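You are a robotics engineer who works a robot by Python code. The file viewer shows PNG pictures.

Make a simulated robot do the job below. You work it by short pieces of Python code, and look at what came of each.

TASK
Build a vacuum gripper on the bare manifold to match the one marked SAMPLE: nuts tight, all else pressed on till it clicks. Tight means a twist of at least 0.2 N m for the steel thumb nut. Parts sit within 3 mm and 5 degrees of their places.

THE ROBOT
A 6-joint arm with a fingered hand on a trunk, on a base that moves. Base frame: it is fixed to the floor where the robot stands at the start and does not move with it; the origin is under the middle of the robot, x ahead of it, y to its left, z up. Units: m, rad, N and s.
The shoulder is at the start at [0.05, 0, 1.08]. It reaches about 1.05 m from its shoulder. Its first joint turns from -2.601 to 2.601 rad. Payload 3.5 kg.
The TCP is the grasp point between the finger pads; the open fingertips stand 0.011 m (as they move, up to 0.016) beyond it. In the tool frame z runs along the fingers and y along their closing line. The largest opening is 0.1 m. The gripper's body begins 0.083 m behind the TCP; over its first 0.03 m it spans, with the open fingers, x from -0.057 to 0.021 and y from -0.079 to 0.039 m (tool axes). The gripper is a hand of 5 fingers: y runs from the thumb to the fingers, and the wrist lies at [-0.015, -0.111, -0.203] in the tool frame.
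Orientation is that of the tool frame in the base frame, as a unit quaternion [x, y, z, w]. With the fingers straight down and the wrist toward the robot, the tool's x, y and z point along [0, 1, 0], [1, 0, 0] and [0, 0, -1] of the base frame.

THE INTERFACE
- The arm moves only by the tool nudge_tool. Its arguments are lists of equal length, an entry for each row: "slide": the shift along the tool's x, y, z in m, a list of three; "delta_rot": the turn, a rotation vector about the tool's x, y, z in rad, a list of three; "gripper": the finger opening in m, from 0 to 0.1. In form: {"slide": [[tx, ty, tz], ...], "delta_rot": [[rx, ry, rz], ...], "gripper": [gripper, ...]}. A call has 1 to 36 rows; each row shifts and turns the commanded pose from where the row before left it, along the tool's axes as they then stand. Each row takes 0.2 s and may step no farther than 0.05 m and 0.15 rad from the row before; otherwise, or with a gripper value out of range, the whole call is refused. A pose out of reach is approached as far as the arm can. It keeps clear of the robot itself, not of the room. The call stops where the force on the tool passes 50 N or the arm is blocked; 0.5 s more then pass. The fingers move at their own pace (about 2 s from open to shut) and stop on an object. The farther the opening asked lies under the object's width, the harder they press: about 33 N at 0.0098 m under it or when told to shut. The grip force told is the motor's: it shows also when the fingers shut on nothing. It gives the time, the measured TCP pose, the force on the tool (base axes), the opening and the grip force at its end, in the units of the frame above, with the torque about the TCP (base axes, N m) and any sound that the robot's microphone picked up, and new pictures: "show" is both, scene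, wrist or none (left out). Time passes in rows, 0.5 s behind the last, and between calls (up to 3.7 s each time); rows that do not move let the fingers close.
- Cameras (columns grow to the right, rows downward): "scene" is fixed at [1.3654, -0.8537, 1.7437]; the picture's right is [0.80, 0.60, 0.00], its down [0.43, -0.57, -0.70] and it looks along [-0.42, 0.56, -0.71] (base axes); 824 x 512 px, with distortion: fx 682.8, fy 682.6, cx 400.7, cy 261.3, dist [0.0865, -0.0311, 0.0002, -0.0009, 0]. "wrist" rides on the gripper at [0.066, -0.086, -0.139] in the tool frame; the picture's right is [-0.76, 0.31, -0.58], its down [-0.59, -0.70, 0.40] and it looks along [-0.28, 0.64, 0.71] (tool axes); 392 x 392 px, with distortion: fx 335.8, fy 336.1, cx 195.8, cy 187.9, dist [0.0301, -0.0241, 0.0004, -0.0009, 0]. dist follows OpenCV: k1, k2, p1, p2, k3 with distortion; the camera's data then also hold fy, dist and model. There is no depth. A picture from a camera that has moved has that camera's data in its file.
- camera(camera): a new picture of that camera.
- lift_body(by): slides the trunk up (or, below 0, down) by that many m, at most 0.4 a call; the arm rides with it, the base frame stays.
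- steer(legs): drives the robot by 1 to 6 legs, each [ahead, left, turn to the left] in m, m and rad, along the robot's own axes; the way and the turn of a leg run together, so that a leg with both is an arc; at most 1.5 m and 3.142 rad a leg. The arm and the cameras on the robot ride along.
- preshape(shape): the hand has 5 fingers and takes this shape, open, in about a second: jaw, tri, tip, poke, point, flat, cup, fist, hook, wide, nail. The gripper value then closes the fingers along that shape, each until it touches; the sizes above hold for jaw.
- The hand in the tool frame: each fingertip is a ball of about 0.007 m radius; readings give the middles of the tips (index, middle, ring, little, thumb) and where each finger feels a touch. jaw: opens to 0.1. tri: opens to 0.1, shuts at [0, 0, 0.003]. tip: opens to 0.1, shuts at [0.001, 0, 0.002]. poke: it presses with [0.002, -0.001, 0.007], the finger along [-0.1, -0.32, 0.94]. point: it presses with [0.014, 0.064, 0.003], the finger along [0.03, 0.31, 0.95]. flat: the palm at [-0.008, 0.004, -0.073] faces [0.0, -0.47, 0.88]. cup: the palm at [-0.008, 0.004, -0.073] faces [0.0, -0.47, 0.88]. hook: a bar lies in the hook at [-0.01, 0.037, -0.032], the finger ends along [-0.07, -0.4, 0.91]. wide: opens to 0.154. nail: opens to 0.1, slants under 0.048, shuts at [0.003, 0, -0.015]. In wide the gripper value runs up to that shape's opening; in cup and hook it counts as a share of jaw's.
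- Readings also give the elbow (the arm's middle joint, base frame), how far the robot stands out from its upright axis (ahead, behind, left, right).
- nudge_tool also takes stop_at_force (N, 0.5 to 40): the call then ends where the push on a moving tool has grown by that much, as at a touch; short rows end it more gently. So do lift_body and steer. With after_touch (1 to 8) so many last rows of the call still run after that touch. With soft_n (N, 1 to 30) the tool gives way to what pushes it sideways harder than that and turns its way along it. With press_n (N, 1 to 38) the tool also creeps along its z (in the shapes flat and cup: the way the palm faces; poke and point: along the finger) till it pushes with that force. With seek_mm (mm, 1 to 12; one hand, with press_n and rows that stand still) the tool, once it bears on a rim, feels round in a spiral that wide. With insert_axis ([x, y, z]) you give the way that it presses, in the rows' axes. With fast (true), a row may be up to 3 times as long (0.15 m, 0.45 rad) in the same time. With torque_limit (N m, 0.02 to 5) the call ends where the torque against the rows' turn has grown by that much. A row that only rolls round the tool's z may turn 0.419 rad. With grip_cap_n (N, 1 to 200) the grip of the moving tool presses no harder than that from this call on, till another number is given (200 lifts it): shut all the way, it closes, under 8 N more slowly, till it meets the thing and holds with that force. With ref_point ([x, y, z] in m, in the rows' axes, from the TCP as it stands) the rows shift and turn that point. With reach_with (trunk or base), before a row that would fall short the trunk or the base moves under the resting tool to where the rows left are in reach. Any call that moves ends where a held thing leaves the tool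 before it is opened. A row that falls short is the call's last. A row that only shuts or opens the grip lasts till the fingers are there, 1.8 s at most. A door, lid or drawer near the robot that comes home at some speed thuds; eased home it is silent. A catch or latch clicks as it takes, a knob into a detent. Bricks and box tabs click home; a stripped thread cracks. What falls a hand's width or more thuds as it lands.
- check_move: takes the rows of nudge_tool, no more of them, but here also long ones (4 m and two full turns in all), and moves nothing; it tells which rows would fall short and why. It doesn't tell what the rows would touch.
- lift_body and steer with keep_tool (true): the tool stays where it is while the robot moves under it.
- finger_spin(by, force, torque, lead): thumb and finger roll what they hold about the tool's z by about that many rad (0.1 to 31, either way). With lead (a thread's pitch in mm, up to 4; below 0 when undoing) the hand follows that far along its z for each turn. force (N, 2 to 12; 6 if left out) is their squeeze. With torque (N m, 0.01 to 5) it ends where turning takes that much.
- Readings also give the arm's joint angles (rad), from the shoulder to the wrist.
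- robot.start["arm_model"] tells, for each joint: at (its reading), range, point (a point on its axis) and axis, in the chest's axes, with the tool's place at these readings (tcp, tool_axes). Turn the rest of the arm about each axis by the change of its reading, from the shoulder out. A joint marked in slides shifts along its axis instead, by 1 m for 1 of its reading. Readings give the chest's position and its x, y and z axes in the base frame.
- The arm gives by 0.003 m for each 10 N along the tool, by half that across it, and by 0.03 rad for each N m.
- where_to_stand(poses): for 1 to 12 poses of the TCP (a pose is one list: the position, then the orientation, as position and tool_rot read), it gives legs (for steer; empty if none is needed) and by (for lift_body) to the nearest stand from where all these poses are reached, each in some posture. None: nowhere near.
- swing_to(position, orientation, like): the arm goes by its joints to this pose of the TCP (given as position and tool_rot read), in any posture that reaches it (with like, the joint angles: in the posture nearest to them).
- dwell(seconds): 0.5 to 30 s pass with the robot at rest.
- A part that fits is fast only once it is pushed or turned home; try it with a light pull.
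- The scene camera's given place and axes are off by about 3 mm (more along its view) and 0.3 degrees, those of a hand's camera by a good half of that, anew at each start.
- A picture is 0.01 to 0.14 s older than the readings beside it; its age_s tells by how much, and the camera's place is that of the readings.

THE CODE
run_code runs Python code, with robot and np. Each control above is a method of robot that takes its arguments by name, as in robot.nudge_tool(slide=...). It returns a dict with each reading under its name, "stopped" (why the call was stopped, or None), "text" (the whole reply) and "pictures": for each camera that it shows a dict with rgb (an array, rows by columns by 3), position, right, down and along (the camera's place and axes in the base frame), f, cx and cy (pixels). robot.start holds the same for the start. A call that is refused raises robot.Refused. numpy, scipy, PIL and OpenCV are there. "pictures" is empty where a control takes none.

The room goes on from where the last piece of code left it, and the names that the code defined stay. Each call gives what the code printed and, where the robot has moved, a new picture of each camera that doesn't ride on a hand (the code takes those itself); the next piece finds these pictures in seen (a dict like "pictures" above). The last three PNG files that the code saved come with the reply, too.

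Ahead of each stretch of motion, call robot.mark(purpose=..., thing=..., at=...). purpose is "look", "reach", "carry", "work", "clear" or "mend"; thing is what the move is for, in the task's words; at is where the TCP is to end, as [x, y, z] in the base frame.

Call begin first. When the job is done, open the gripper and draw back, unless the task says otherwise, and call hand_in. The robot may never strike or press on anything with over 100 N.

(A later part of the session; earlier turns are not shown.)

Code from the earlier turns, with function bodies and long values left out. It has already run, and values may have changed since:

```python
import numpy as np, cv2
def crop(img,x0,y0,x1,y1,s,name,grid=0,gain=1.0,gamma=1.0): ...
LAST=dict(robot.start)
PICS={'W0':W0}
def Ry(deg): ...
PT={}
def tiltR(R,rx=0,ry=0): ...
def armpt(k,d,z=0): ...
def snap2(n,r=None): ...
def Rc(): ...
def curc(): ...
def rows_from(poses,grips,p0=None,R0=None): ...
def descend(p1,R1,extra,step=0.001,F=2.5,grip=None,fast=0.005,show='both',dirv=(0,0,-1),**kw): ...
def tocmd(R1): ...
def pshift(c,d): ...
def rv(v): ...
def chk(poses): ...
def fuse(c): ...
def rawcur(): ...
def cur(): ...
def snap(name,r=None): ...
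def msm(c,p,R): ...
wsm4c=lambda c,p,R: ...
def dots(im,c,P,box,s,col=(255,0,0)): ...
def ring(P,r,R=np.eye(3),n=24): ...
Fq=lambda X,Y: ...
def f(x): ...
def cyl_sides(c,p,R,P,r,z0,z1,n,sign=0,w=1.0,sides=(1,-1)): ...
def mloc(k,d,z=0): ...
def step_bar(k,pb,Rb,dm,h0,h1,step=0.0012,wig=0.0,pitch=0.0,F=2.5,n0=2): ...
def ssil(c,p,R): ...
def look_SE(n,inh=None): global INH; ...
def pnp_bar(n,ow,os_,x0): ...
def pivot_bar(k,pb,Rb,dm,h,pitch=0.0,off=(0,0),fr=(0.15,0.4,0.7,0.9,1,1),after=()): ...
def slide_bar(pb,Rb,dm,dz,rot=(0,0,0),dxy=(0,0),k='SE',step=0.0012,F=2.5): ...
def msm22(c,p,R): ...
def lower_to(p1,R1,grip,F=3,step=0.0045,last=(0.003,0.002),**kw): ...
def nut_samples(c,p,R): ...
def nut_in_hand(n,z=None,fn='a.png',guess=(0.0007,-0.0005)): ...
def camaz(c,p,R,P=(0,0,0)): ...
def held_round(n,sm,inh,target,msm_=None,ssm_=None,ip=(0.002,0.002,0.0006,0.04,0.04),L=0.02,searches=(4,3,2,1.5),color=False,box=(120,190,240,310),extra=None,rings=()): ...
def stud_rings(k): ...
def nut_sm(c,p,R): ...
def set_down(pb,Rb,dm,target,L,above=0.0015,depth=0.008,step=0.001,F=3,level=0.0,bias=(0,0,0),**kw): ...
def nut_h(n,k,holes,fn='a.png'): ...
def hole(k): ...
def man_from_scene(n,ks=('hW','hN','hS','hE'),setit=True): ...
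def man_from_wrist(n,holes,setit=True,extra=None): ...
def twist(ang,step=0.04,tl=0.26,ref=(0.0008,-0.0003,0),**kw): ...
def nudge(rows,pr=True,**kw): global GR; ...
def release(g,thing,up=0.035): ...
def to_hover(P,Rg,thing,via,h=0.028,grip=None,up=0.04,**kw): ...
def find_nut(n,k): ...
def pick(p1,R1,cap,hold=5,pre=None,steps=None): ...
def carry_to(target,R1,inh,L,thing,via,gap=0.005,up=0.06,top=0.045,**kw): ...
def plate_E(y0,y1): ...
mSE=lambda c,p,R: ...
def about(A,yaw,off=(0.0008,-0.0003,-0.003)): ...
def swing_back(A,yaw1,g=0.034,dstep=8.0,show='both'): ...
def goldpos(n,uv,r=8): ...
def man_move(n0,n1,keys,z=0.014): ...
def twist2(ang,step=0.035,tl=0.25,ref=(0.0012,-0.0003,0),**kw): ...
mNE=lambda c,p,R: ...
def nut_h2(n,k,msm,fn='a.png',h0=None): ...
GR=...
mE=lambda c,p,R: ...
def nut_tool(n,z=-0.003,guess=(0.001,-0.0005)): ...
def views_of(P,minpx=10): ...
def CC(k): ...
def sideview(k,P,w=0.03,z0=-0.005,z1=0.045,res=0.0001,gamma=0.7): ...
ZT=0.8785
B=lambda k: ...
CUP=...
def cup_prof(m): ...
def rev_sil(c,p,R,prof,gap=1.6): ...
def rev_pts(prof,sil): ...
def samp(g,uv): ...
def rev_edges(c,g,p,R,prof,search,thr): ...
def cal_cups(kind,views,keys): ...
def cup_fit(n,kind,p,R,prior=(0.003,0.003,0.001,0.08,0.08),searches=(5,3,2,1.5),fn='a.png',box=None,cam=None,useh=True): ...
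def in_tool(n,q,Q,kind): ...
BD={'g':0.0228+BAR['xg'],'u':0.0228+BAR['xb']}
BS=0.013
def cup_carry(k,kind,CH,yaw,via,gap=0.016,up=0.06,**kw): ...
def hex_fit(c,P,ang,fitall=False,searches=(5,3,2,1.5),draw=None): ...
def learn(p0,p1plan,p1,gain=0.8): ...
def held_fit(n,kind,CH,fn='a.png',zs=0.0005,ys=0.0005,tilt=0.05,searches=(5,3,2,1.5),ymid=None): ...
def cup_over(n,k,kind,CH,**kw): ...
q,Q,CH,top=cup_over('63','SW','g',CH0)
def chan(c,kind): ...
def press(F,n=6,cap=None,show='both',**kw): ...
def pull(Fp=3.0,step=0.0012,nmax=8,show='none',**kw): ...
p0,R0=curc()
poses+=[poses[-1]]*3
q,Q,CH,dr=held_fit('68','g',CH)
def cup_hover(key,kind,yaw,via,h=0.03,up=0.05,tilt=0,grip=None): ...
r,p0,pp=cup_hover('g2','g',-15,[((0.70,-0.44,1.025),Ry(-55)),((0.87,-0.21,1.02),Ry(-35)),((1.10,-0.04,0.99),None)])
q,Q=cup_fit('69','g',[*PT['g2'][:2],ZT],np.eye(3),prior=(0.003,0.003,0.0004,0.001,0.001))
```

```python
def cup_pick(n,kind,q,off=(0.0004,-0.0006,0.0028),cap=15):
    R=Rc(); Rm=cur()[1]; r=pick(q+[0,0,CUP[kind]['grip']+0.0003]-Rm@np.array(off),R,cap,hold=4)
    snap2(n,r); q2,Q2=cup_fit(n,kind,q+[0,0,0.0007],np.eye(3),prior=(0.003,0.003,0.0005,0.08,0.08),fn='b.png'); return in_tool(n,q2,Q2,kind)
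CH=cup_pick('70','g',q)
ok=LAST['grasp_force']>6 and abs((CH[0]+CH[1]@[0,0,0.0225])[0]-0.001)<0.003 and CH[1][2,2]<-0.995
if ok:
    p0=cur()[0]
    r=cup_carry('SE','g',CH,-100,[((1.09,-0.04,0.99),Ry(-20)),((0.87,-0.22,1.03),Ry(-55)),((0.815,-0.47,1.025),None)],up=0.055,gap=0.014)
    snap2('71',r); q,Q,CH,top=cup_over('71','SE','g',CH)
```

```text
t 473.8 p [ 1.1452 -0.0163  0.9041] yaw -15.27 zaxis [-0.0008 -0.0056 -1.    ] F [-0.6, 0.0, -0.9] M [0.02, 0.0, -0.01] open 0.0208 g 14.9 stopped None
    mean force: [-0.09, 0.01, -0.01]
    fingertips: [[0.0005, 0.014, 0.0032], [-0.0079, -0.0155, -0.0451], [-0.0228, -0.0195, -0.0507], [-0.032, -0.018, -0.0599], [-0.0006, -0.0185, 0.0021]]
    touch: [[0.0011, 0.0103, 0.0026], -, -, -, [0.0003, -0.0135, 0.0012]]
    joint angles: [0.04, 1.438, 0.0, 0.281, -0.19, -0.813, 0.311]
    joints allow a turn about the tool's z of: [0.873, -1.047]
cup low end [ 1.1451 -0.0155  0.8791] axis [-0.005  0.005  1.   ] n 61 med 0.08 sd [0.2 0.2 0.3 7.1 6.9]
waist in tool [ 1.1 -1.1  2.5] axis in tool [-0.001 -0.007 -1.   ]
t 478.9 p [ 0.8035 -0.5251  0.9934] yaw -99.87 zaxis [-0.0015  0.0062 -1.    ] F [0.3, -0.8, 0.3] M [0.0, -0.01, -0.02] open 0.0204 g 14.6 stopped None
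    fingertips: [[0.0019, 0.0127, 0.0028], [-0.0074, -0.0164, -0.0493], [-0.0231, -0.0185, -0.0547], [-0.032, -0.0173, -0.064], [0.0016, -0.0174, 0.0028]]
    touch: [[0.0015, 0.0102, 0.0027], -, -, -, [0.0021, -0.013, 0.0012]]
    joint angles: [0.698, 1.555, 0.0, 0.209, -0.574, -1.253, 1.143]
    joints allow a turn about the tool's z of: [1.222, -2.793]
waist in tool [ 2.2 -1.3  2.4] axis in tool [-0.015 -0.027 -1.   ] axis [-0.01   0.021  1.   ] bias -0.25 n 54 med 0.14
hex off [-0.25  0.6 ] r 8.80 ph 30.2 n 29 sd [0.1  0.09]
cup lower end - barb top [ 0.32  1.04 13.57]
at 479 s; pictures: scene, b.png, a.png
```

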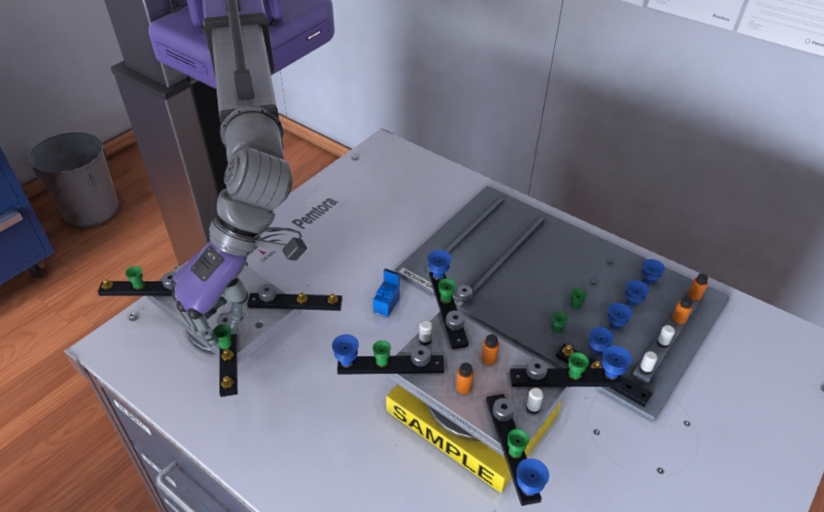

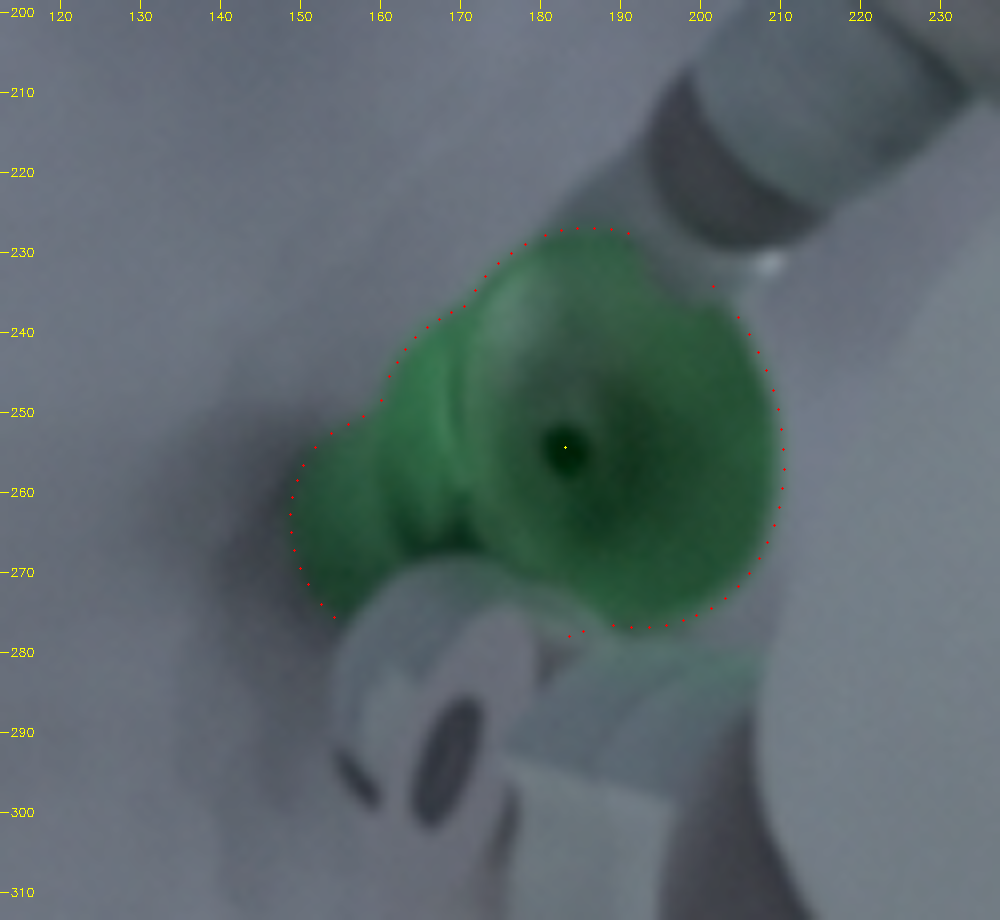

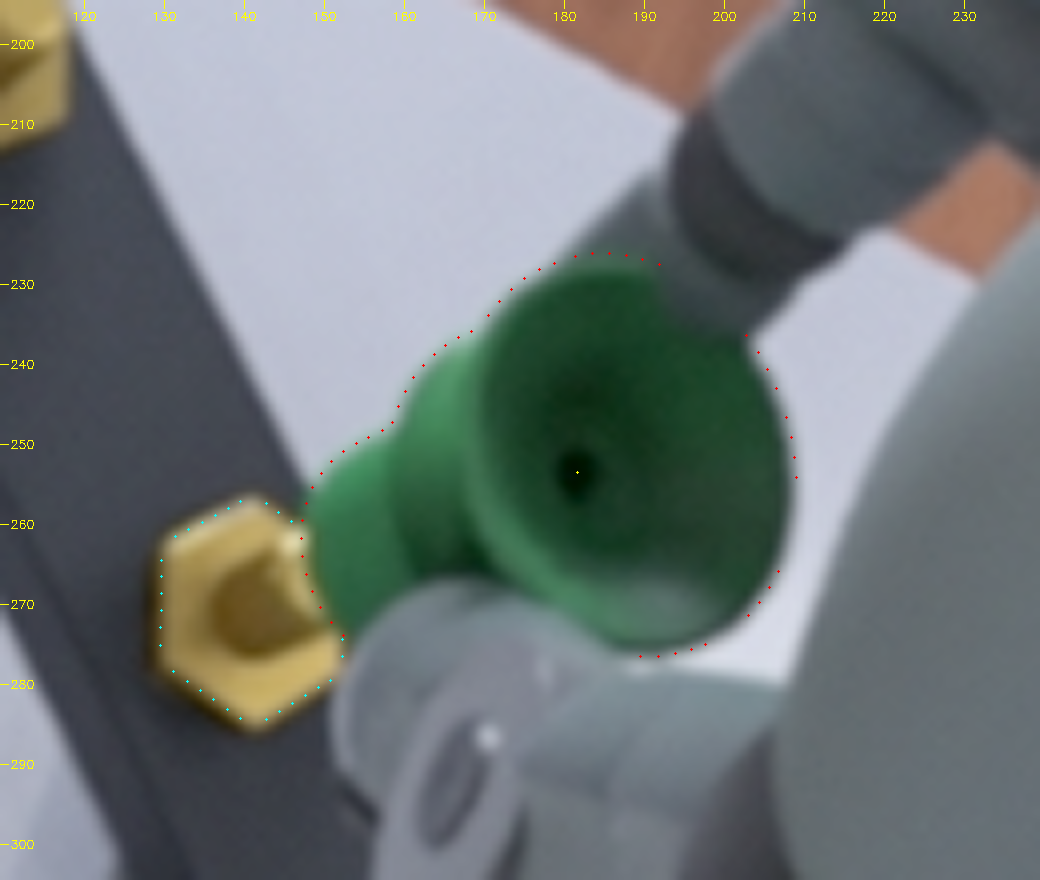

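```python
def heard(r): return [l for l in r['text'].split('\n') if l.startswith('heard')]
def cup_on(n,kind,q,Q,top,CH,F=7,depth=0.0135,level=0.6):
    robot.mark(purpose='work',thing=CUP[kind]['name'],at=[float(v) for v in cur()[0]+(top-[0,0,0.01]-q)])
    p,R=cur(); w=np.cross(Q[:,2],[0,0,1])*level; R1=rv(w)@Rc(); p1=top+[0,0,0.002]+rv(w)@(p-q)
    r=descend(p1,R1,depth+0.002,step=(depth+0.002)/9,F=F,fast=0.003)
    snap2(n,r); q,Q,CH,dr=held_fit(n,kind,CH); print('lower end - barb top',np.round((q-top)*1000,2),heard(r)); return r,q,Q,CH
r,q,Q,CH=cup_on('72','g',q,Q,top,CH)
```

```text
t 481.8 p [ 0.8037 -0.5262  0.9702] yaw -99.99 zaxis [-0.0048  0.0145 -0.9999] F [2.0, -1.5, 5.4] M [0.02, 0.02, -0.02] open 0.0207 g 15.0 stopped None
    fingertips: [[0.0012, 0.0138, 0.0033], [-0.0074, -0.0164, -0.0493], [-0.0231, -0.0185, -0.0547], [-0.032, -0.0173, -0.064], [0.0017, -0.0184, 0.0029]]
    touch: [[0.0004, 0.0103, 0.0025], -, -, -, [0.0008, -0.013, 0.0018]]
    joint angles: [0.7, 1.522, 0.0, 0.213, -0.576, -1.23, 1.155]
    joints allow a turn about the tool's z of: [1.047, -2.618]
    heard: snap
waist in tool [ 1.9 -0.8  1.9] axis in tool [-0.037 -0.009 -0.999] axis [-0.03  0.    1.  ] bias -0.21 n 55 med 0.22
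lower end - barb top [ 0.47  0.26 -9.23] ['heard: snap']
at 482 s; pictures: scene, a.png
```

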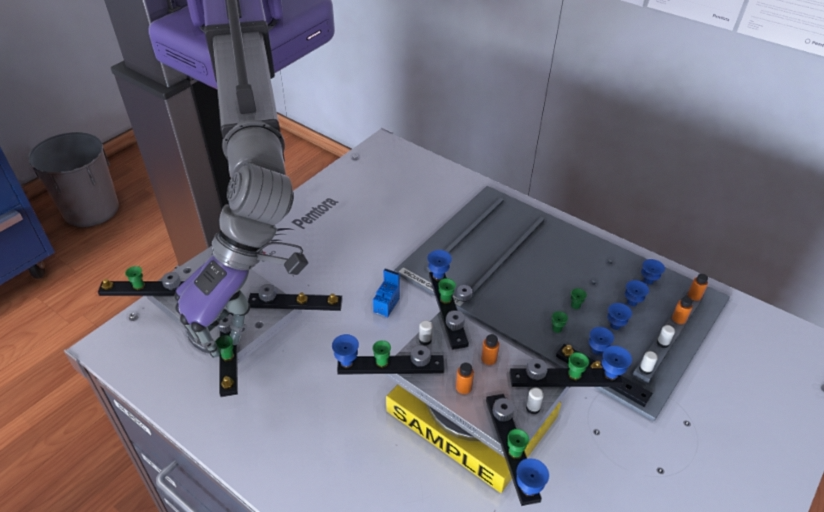

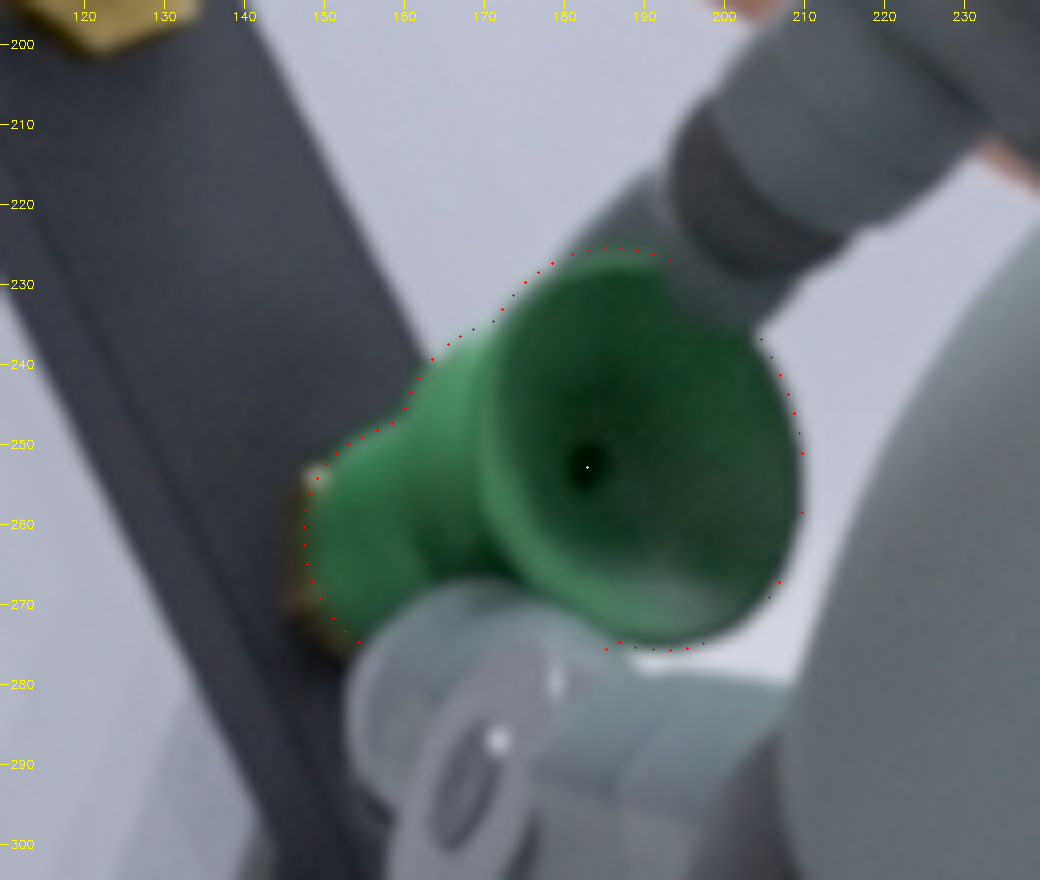

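```python
def tug(k=0.0005,Fp=1.4,maxn=2):
    F=LAST['ft_force'][2]
    for i in range(maxn):
        p0,R0=curc(); d=k*(F+Fp); poses=[(p0+[0,0,d*0.6],R0),(p0+[0,0,d],R0)]; poses+=[poses[-1]]*2
        r=nudge(rows_from(poses,[GR]*len(poses)),pr=False,show='none'); Fm=(np.array(r['mean force'] if 'mean force' in r else r['ft_force'])*2+np.array(r['ft_force']))/3; F=Fm[2]
        print('rose %.1f mm, force'%(d*1000),np.round(Fm,1),r['ft_force'],'z',r['position'][2],heard(r),r['stopped'])
        if F<-0.6 or heard(r): break
    return r,F
print([k for k in LAST])
r,F=tug(k=0.00055)
```

```text
['stopped', 'text', 'clock', 'position', 'tool_rot', 'ft_force', 'moment', 'opening', 'grasp_force', 'shape', 'fingertips', 'touch', 'joint angles', 'elbow', "joints allow a turn about the tool's z of", 'trunk travel left (down, up)', 'robot x, y, heading', 'stands out', 'chest position', 'chest axes', 'heard', 'pictures']
rose 3.7 mm, force [ 2.3 -0.5 -0.8] [2.7, 0.2, -1.0] z 0.9708 [] None
at 483 s; pictures: scene
```

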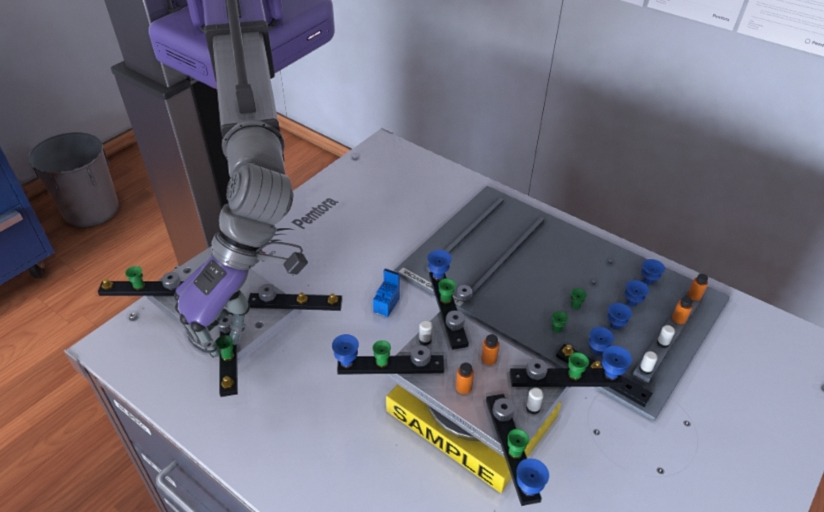

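```python
r=release(0.036,'green suction cup')
r,p0,pp=cup_hover('g3','g',-20,[((0.82,-0.46,1.03),Ry(-90)),((0.89,-0.22,1.04),Ry(-55)),((1.09,-0.09,1.0),None)])
snap2('73',r); learn(p0,pp,cur()[0],gain=0.5)
q,Q=cup_fit('73','g',[*PT['g3'][:2],ZT],np.eye(3),prior=(0.003,0.003,0.0004,0.001,0.001))
man_from_scene('73')
```

```text
t 484.2 p [ 0.8018 -0.5258  0.9717] yaw -99.76 zaxis [-0.0068  0.0146 -0.9999] F [1.1, 0.0, -0.1] M [-0.01, -0.04, 0.03] open 0.04 g 0.2 stopped None
    mean force: [1.11, -0.16, -0.12]
    fingertips: [[0.0002, 0.025, 0.0034], [-0.007, -0.0143, -0.0377], [-0.0235, -0.0172, -0.0409], [-0.0329, -0.0157, -0.0504], [0.0003, -0.0261, 0.0028]]
    joint angles: [0.702, 1.524, 0.0, 0.211, -0.576, -1.234, 1.152]
    joints allow a turn about the tool's z of: [1.047, -2.618]
t 489.3 p [ 1.1488 -0.0797  0.9326] yaw -20.36 zaxis [-0.0072 -0.0001 -1.    ] F [0.1, -0.5, 0.3] M [0.0, -0.01, 0.0] open 0.0399 g 0.0 stopped None
    fingertips: [[0.0002, 0.025, 0.0034], [-0.0097, -0.0121, -0.0339], [-0.0228, -0.0154, -0.0411], [-0.0334, -0.0162, -0.0491], [0.0003, -0.0261, 0.0028]]
    joint angles: [0.112, 1.478, 0.0, 0.286, -0.192, -0.862, 0.321]
    joints allow a turn about the tool's z of: [0.698, -0.873]
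tilt estimate mended by [-0.0007  0.0002 -0.0033]
cup low end [ 1.1447 -0.0782  0.8781] axis [-0.  0.  1.] n 60 med 0.11 sd [0.2 0.3 0.5 1.  1. ]
manifold [ 0.7042 -0.4464 -3.7794] moved [0. 0.] -0.0 res [ 0.  -0.1  0.1 -0.1  0.1  0.2 -0.3 -0.1]
at 489 s; pictures: scene, a.png
```

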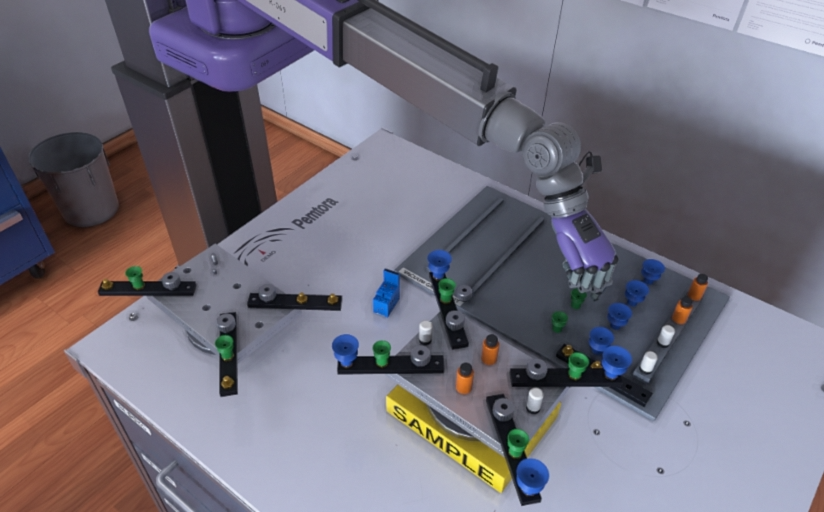

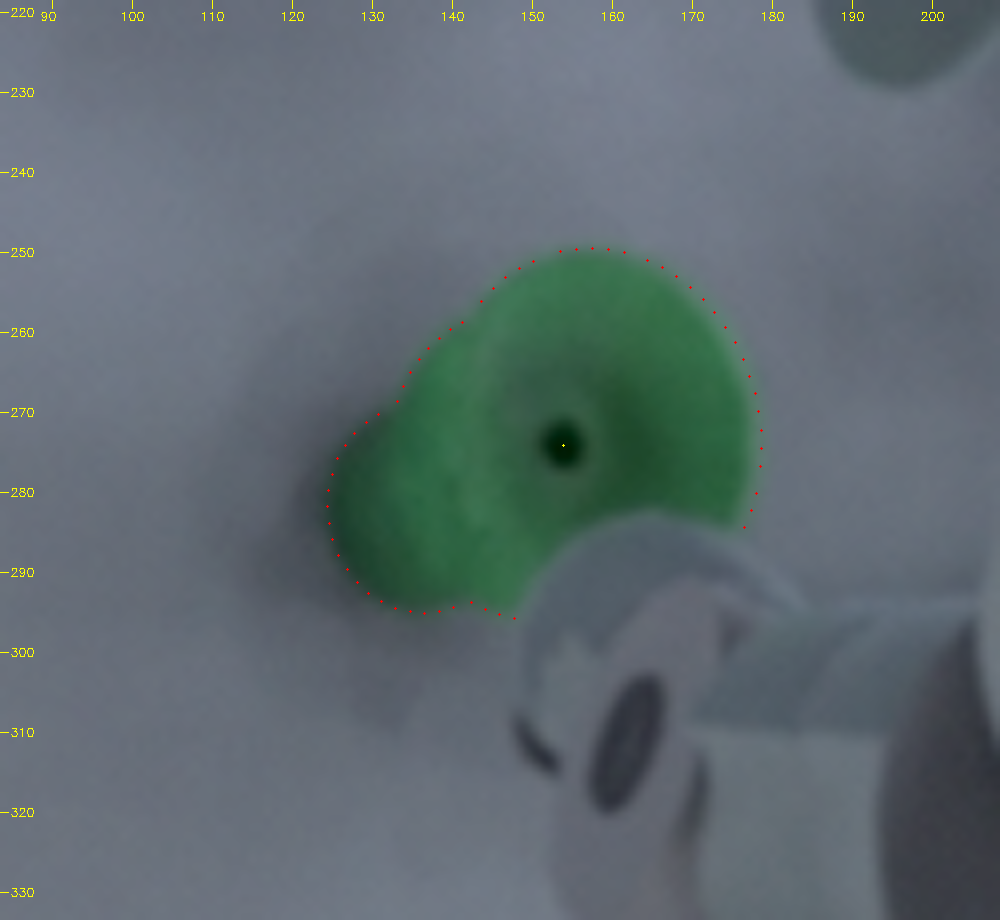

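```python
CH=cup_pick('74','g',q)
ok=LAST['grasp_force']>6 and abs((CH[0]+CH[1]@[0,0,0.0225])[0]-0.001)<0.003 and CH[1][2,2]<-0.995
if ok:
    r=cup_carry('NE','g',CH,-45,[((1.09,-0.09,0.995),Ry(-22)),((0.885,-0.205,1.03),Ry(-35))],up=0.055,gap=0.014)
    snap2('75',r); q,Q,CH,top=cup_over('75','NE','g',CH)
```

```text
t 493.3 p [ 1.142  -0.0795  0.9049] yaw -20.36 zaxis [-0.0072 -0.0001 -1.    ] F [-1.8, 0.4, -0.8] M [0.04, 0.01, 0.03] open 0.0246 g 9.0 stopped None
    mean force: [-0.67, 0.06, -0.04]
    fingertips: [[0.0008, 0.021, 0.0028], [-0.0077, -0.0158, -0.0445], [-0.0236, -0.019, -0.0501], [-0.0317, -0.0179, -0.06], [0.0001, -0.0119, 0.0009]]
    touch: [[0.0, 0.0183, -0.0034], -, -, -, [0.0015, -0.0064, 0.0027]]
    joint angles: [0.112, 1.44, 0.0, 0.284, -0.197, -0.826, 0.33]
    joints allow a turn about the tool's z of: [0.873, -1.047]
cup low end [ 1.1446 -0.0786  0.8792] axis [ 0.112 -0.043  0.993] n 68 med 0.13 sd [0.2 0.2 0.3 7.2 7.1]
waist in tool [1.5 5.2 2.8] axis in tool [-0.004  0.112 -0.994]
at 493 s; pictures: scene, b.png
```

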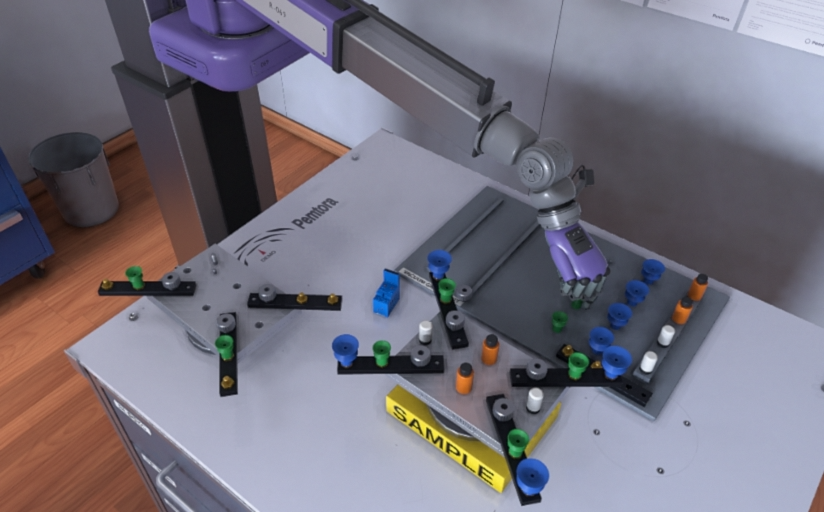

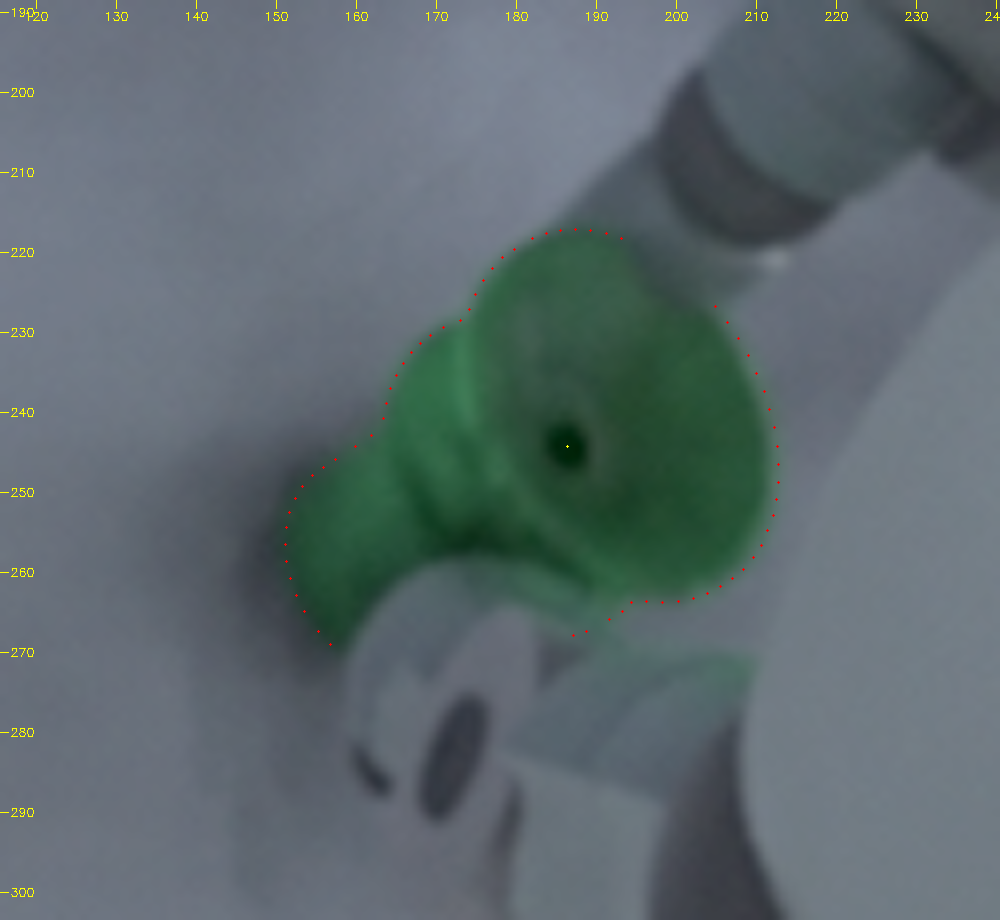

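```python
p0,R0=curc(); robot.mark(purpose='carry',thing='green suction cup',at=[float(v) for v in armpt('NE',BD['g'],BS+0.025)])
poses=[(p0+[0,0,z],R0) for z in (0.0,0.002,0.007,0.016,0.026)]
r=nudge(rows_from(poses,[0]*len(poses)),show='wrist')
snap2('75',r); q,Q,CH,dr=held_fit('75','g',CH)
```

```text
t 494.7 p [ 1.1435 -0.0796  0.9293] yaw -20.36 zaxis [-0.0072 -0.0001 -1.    ] F [-1.0, 0.3, 0.4] M [-0.04, 0.01, 0.01] open 0.0237 g 9.5 stopped None
    fingertips: [[-0.0003, 0.0212, 0.0034], [-0.0081, -0.0141, -0.0496], [-0.0234, -0.0206, -0.0553], [-0.0327, -0.0169, -0.0633], [0.0014, -0.0108, 0.0016]]
    touch: [[0.0008, 0.0183, -0.0013], -, -, -, [0.0005, -0.0062, 0.0021]]
    joint angles: [0.112, 1.473, 0.0, 0.283, -0.192, -0.857, 0.323]
    joints allow a turn about the tool's z of: [0.873, -1.047]
waist in tool [1.5 6.2 2.5] axis in tool [-0.012  0.102 -0.995] axis [ 0.098 -0.048  0.994] bias 0.06 n 67 med 0.14
at 495 s; pictures: scene, a.png
```

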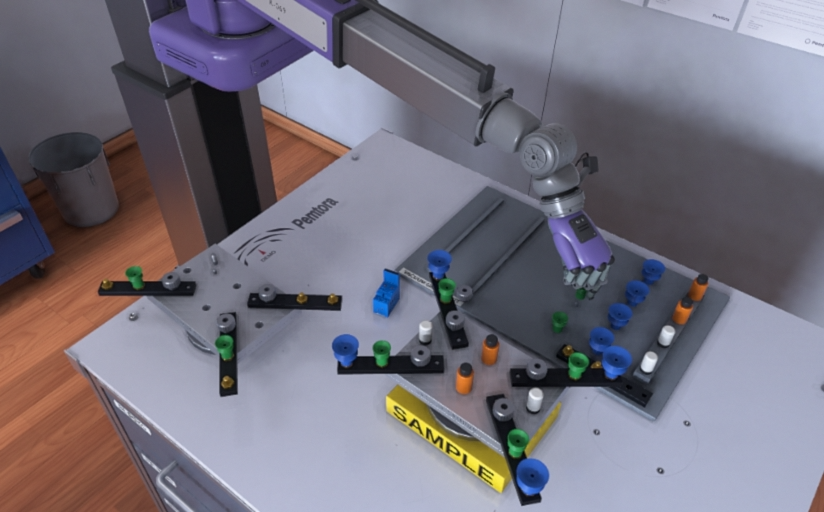

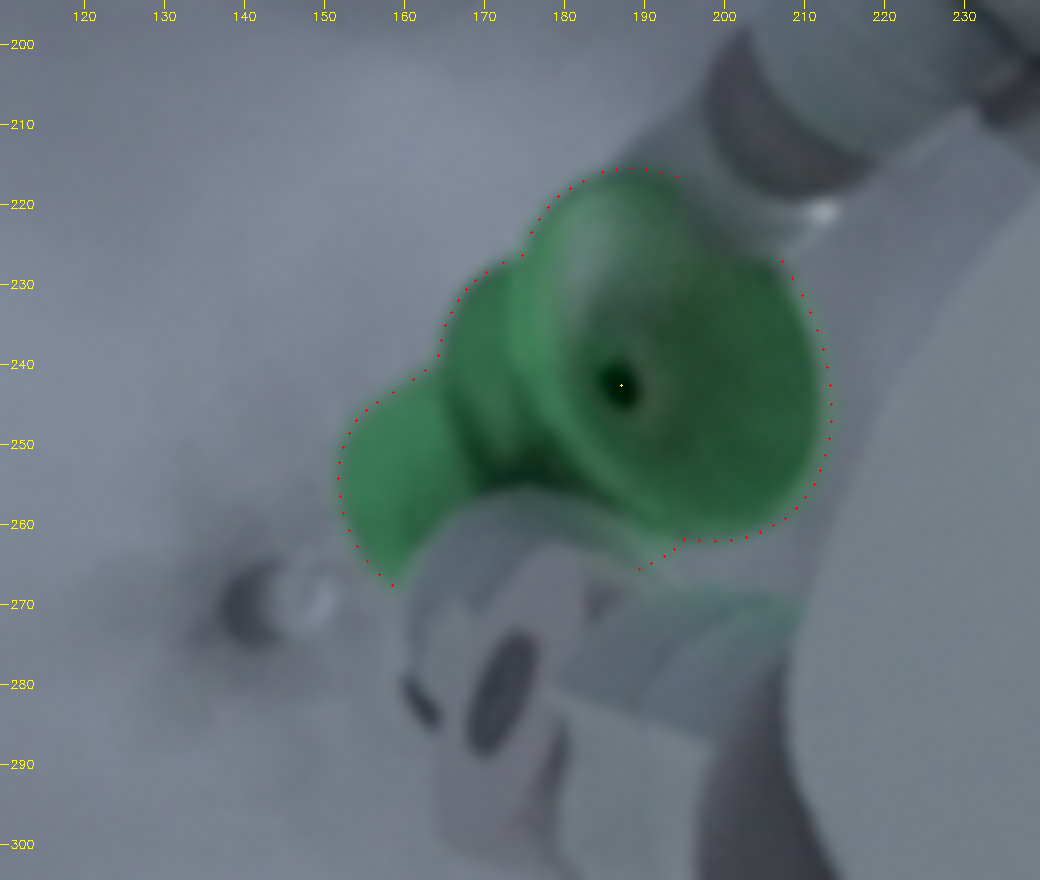

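```python
r=cup_carry('NE','g',CH,-45,[((1.09,-0.09,0.995),Ry(-22)),((0.885,-0.205,1.03),Ry(-35))],up=0.03,gap=0.014)
snap2('76',r); q,Q,CH,top=cup_over('76','NE','g',CH)
```

```text
t 499.2 p [ 0.8087 -0.3772  0.9934] yaw -44.74 zaxis [ 0.0616 -0.0804 -0.9949] F [0.5, 0.2, -0.7] M [-0.01, 0.02, 0.04] open 0.0227 g 15.1 stopped None
    fingertips: [[0.0006, 0.0208, 0.0042], [-0.0081, -0.0141, -0.0496], [-0.0234, -0.0206, -0.0553], [-0.0327, -0.0169, -0.0633], [0.0003, -0.0103, 0.0018]]
    touch: [[0.001, 0.0172, 0.0], -, -, -, [0.0018, -0.0064, 0.0021]]
    joint angles: [0.646, 1.525, 0.0, 0.056, -0.141, -0.787, 0.192]
    joints allow a turn about the tool's z of: [2.269, -2.618]
waist in tool [1.6 5.9 2.6] axis in tool [-0.01   0.077 -0.997] axis [-0.015  0.019  1.   ] bias -0.11 n 54 med 0.17
hex off [ 1.24 -1.79] r 8.77 ph 29.7 n 28 sd [0.07 0.09]
cup lower end - barb top [-1.94  2.94 14.34]
at 499 s; pictures: scene, a.png
```

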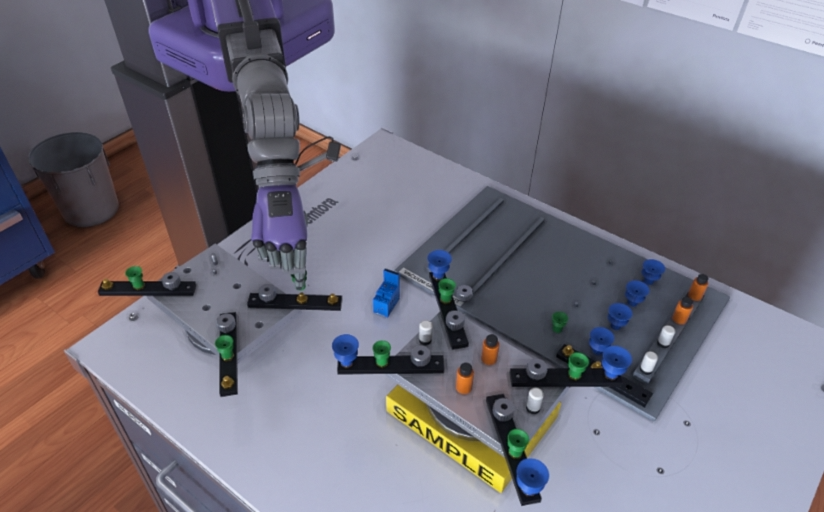

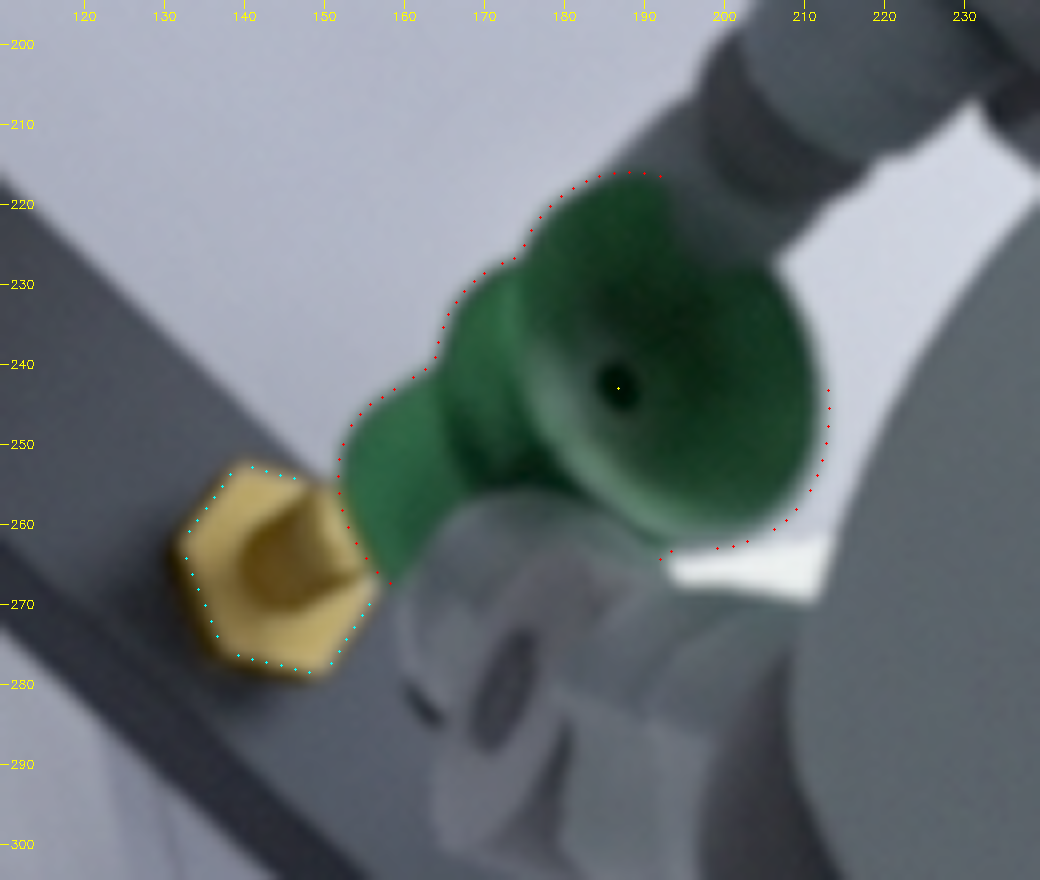

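```python
r,q,Q,CH=cup_on('77','g',q,Q,top,CH,level=0.4)
if any('snap' in h for h in heard(r)) and r['ft_force'][2]>2.5: r,F=tug(k=0.00052)
```

```text
t 502.3 p [ 0.8108 -0.3798  0.9699] yaw -45.11 zaxis [ 0.0583 -0.0732 -0.9956] F [-0.1, 1.4, 5.6] M [0.03, 0.03, 0.04] open 0.0231 g 14.6 stopped None
    fingertips: [[0.0006, 0.0208, 0.0042], [-0.0081, -0.0141, -0.0496], [-0.0234, -0.0206, -0.0553], [-0.0327, -0.0169, -0.0633], [0.0015, -0.0116, 0.0025]]
    touch: [[0.0005, 0.0167, -0.0008], -, -, -, [0.0011, -0.0061, 0.002]]
    joint angles: [0.648, 1.484, 0.0, 0.063, -0.148, -0.756, 0.206]
    joints allow a turn about the tool's z of: [2.443, -2.793]
    heard: snap
waist in tool [1.8 5.9 2.2] axis in tool [-0.033  0.118 -0.992] axis [ 0.002 -0.034  0.999] bias -0.05 n 55 med 0.16
lower end - barb top [-0.33  1.16 -9.12] ['heard: snap']
rose 3.6 mm, force [-2.2  2.9  0. ] [-1.8, 2.8, 0.0] z 0.9705 [] None
rose 0.7 mm, force [-1.4  2.9  0.1] [-1.2, 3.2, -0.1] z 0.9705 [] None
at 504 s; pictures: scene, a.png
```

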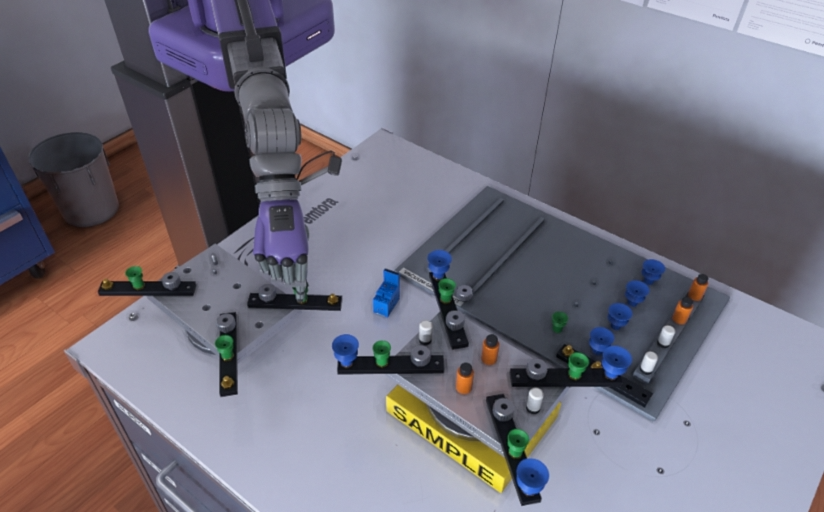

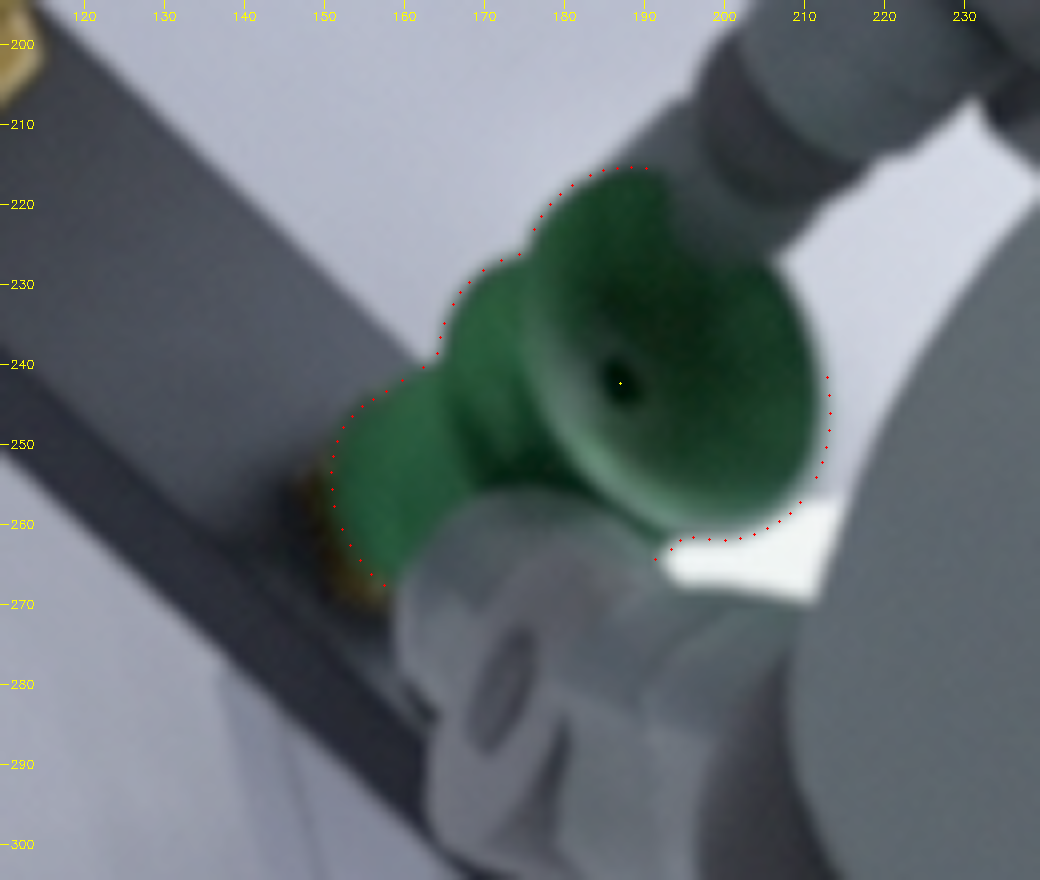

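```python
r,F=tug(k=0.0007,maxn=1)
```

```text
rose 0.9 mm, force [-0.3  2.4 -2.3] [0.0, 2.9, -2.3] z 0.9707 [] None
at 505 s; pictures: scene
```

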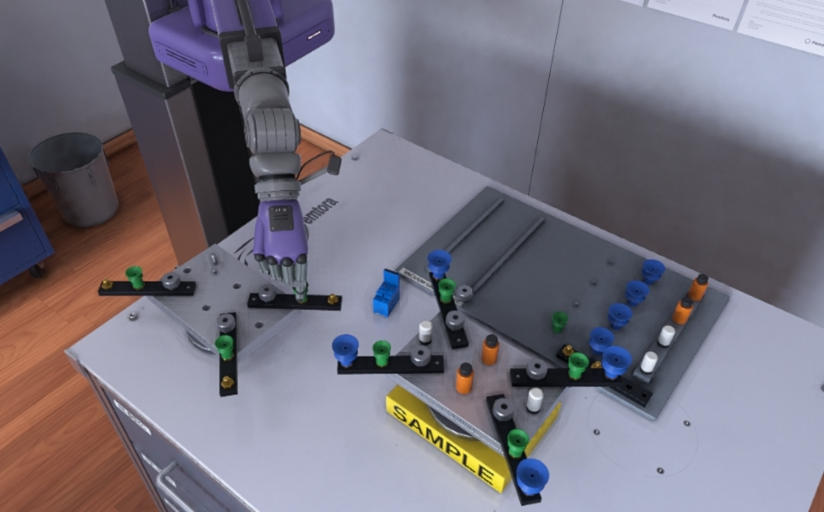

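```python
r=release(0.046,'green suction cup')
PT['u1']=np.array([1.2163,0.047,0.9078]); PT['u2']=np.array([1.215,-0.016,0.9078])
for key in ('u1','u2'):
  for yaw in (-12,-8,0):
    for t in (4,5,6,7,8):
        R1=tocmd(tiltR(Ry(yaw),rx=-t)); P=np.array([*PT[key][:2],ZT+0.029])-R1@[0.0004,-0.0006,0.003]+[0.002,0,-0.002]
        ok,tx=chk([(cur()[0]+[0,0,0.06],Rc()),((1.1,0.0,1.0),R1),(P+[0,0,0.04],R1),(P,R1)])
        if ok: print(key,yaw,t,'ok'); break
    else: print(key,yaw,tx)
```

```text
t 506.7 p [ 0.8115 -0.3812  0.9731] yaw -45.11 zaxis [ 0.0565 -0.074  -0.9957] F [-0.5, 0.3, 0.3] M [-0.02, -0.02, 0.0] open 0.0494 g 0.0 stopped None
    mean force: [0.08, 0.79, -0.75]
    fingertips: [[0.0004, 0.032, 0.0036], [-0.0087, -0.0126, -0.0335], [-0.024, -0.0166, -0.042], [-0.0333, -0.0157, -0.0509], [0.0002, -0.0317, 0.002]]
    joint angles: [0.649, 1.489, 0.0, 0.063, -0.148, -0.761, 0.204]
    joints allow a turn about the tool's z of: [2.443, -2.618]
u1 -12 5 ok
u1 -8 5 ok
u1 0 5 ok
u2 -12 5 ok
u2 -8 5 ok
u2 0 5 ok
at 507 s; pictures: scene
```

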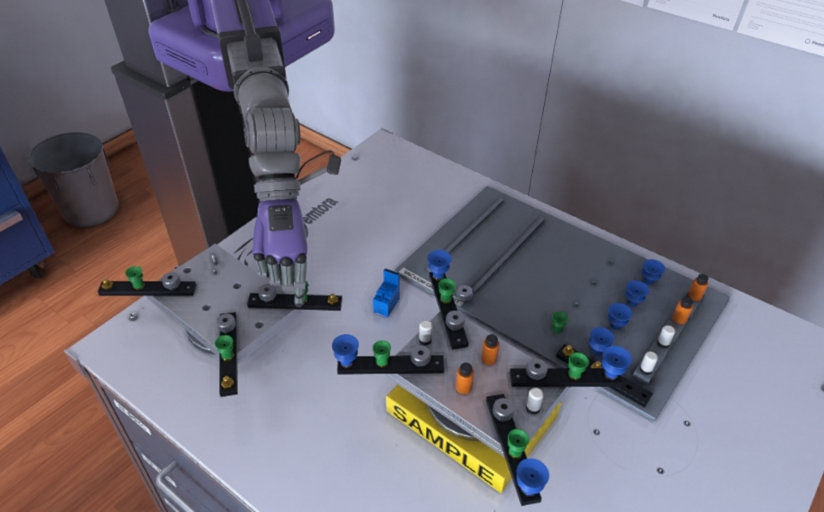

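```python
am=robot.start['arm_model']; print([j['range'] for j in am['joints']] if 'joints' in am else am)
CUP['u']['grip']=0.028
r,p0,pp=cup_hover('u1','u',-8,[((0.89,-0.2,1.03),Ry(-35)),((1.16,0.02,1.0),None)],tilt=-6.5,h=0.03,grip=0.05)
snap2('78',r); learn(p0,pp,cur()[0],gain=0.5)
q,Q=cup_fit('78','u',[*PT['u1'][:2],ZT],np.eye(3),prior=(0.003,0.003,0.0004,0.001,0.001))
man_from_scene('78')
```

```text
{'at': [1.15314, 1.97257, 0.0, 0.25377, 0.58503, -1.65859, -1.00583], 'range': [[-2.56563, 2.56563], [0.66323, 2.40855], [0.0, 0.0], [0.0, 0.33161], [-2.86234, 2.86234], [-2.00713, 2.00713], [-3.00197, 3.00197]], 'point': [[0.0499, 0.0008, -0.1297], [0.0499, 0.0009, 0.0003], [0.1843, -0.3019, 0.1414], [0.2864, -0.532, 0.2486], [0.2864, -0.532, 0.2486], [0.3238, -0.6161, 0.2878], [0.3629, -0.6162, 0.2359]], 'axis': [[0.0001, -0.0008, -1.0], [-0.914, -0.4057, 0.0002], [0.0, 0.0, 0.0], [0.3733, -0.8409, 0.3918], [0.3733, -0.8409, 0.3918], [-0.6744, -0.536, -0.5079], [0.6019, -0.0007, -0.7986]], 'slides': [False, False, False, True, False, False, False], 'tcp': [0.435, -0.6013, 0.0849], 'tool_axes': [[-0.0001, 1.0, -0.0009], [1.0, 0.0001, 0.0001], [0.0001, -0.0009, -1.0]]}
t 511.7 p [1.2175 0.0487 0.941 ] yaw -7.89 zaxis [ 0.1179 -0.0138 -0.9929] F [0.5, -0.4, 0.7] M [0.0, 0.01, 0.0] open 0.0493 g 0.1 stopped None
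    fingertips: [[0.0001, 0.032, 0.0043], [-0.008, -0.0115, -0.0325], [-0.0238, -0.0172, -0.0411], [-0.033, -0.0161, -0.0479], [0.0006, -0.0324, 0.0032]]
    joint angles: [-0.026, 1.473, 0.0, 0.325, -0.168, -0.721, 0.248]
    joints allow a turn about the tool's z of: [0.349, -0.349]
tilt estimate mended by [ 0.0007 -0.0007  0.0003]
cup low end [1.2172 0.0464 0.8788] axis [-0. -0.  1.] n 67 med 0.13 sd [0.2 0.2 0.3 1.  1. ]
manifold [ 0.7043 -0.4464 -3.762 ] moved [0.1 0. ] 0.02 res [ 0.  -0.1  0.1 -0.1  0.1  0.2 -0.2 -0.1]
at 512 s; pictures: scene, a.png
```

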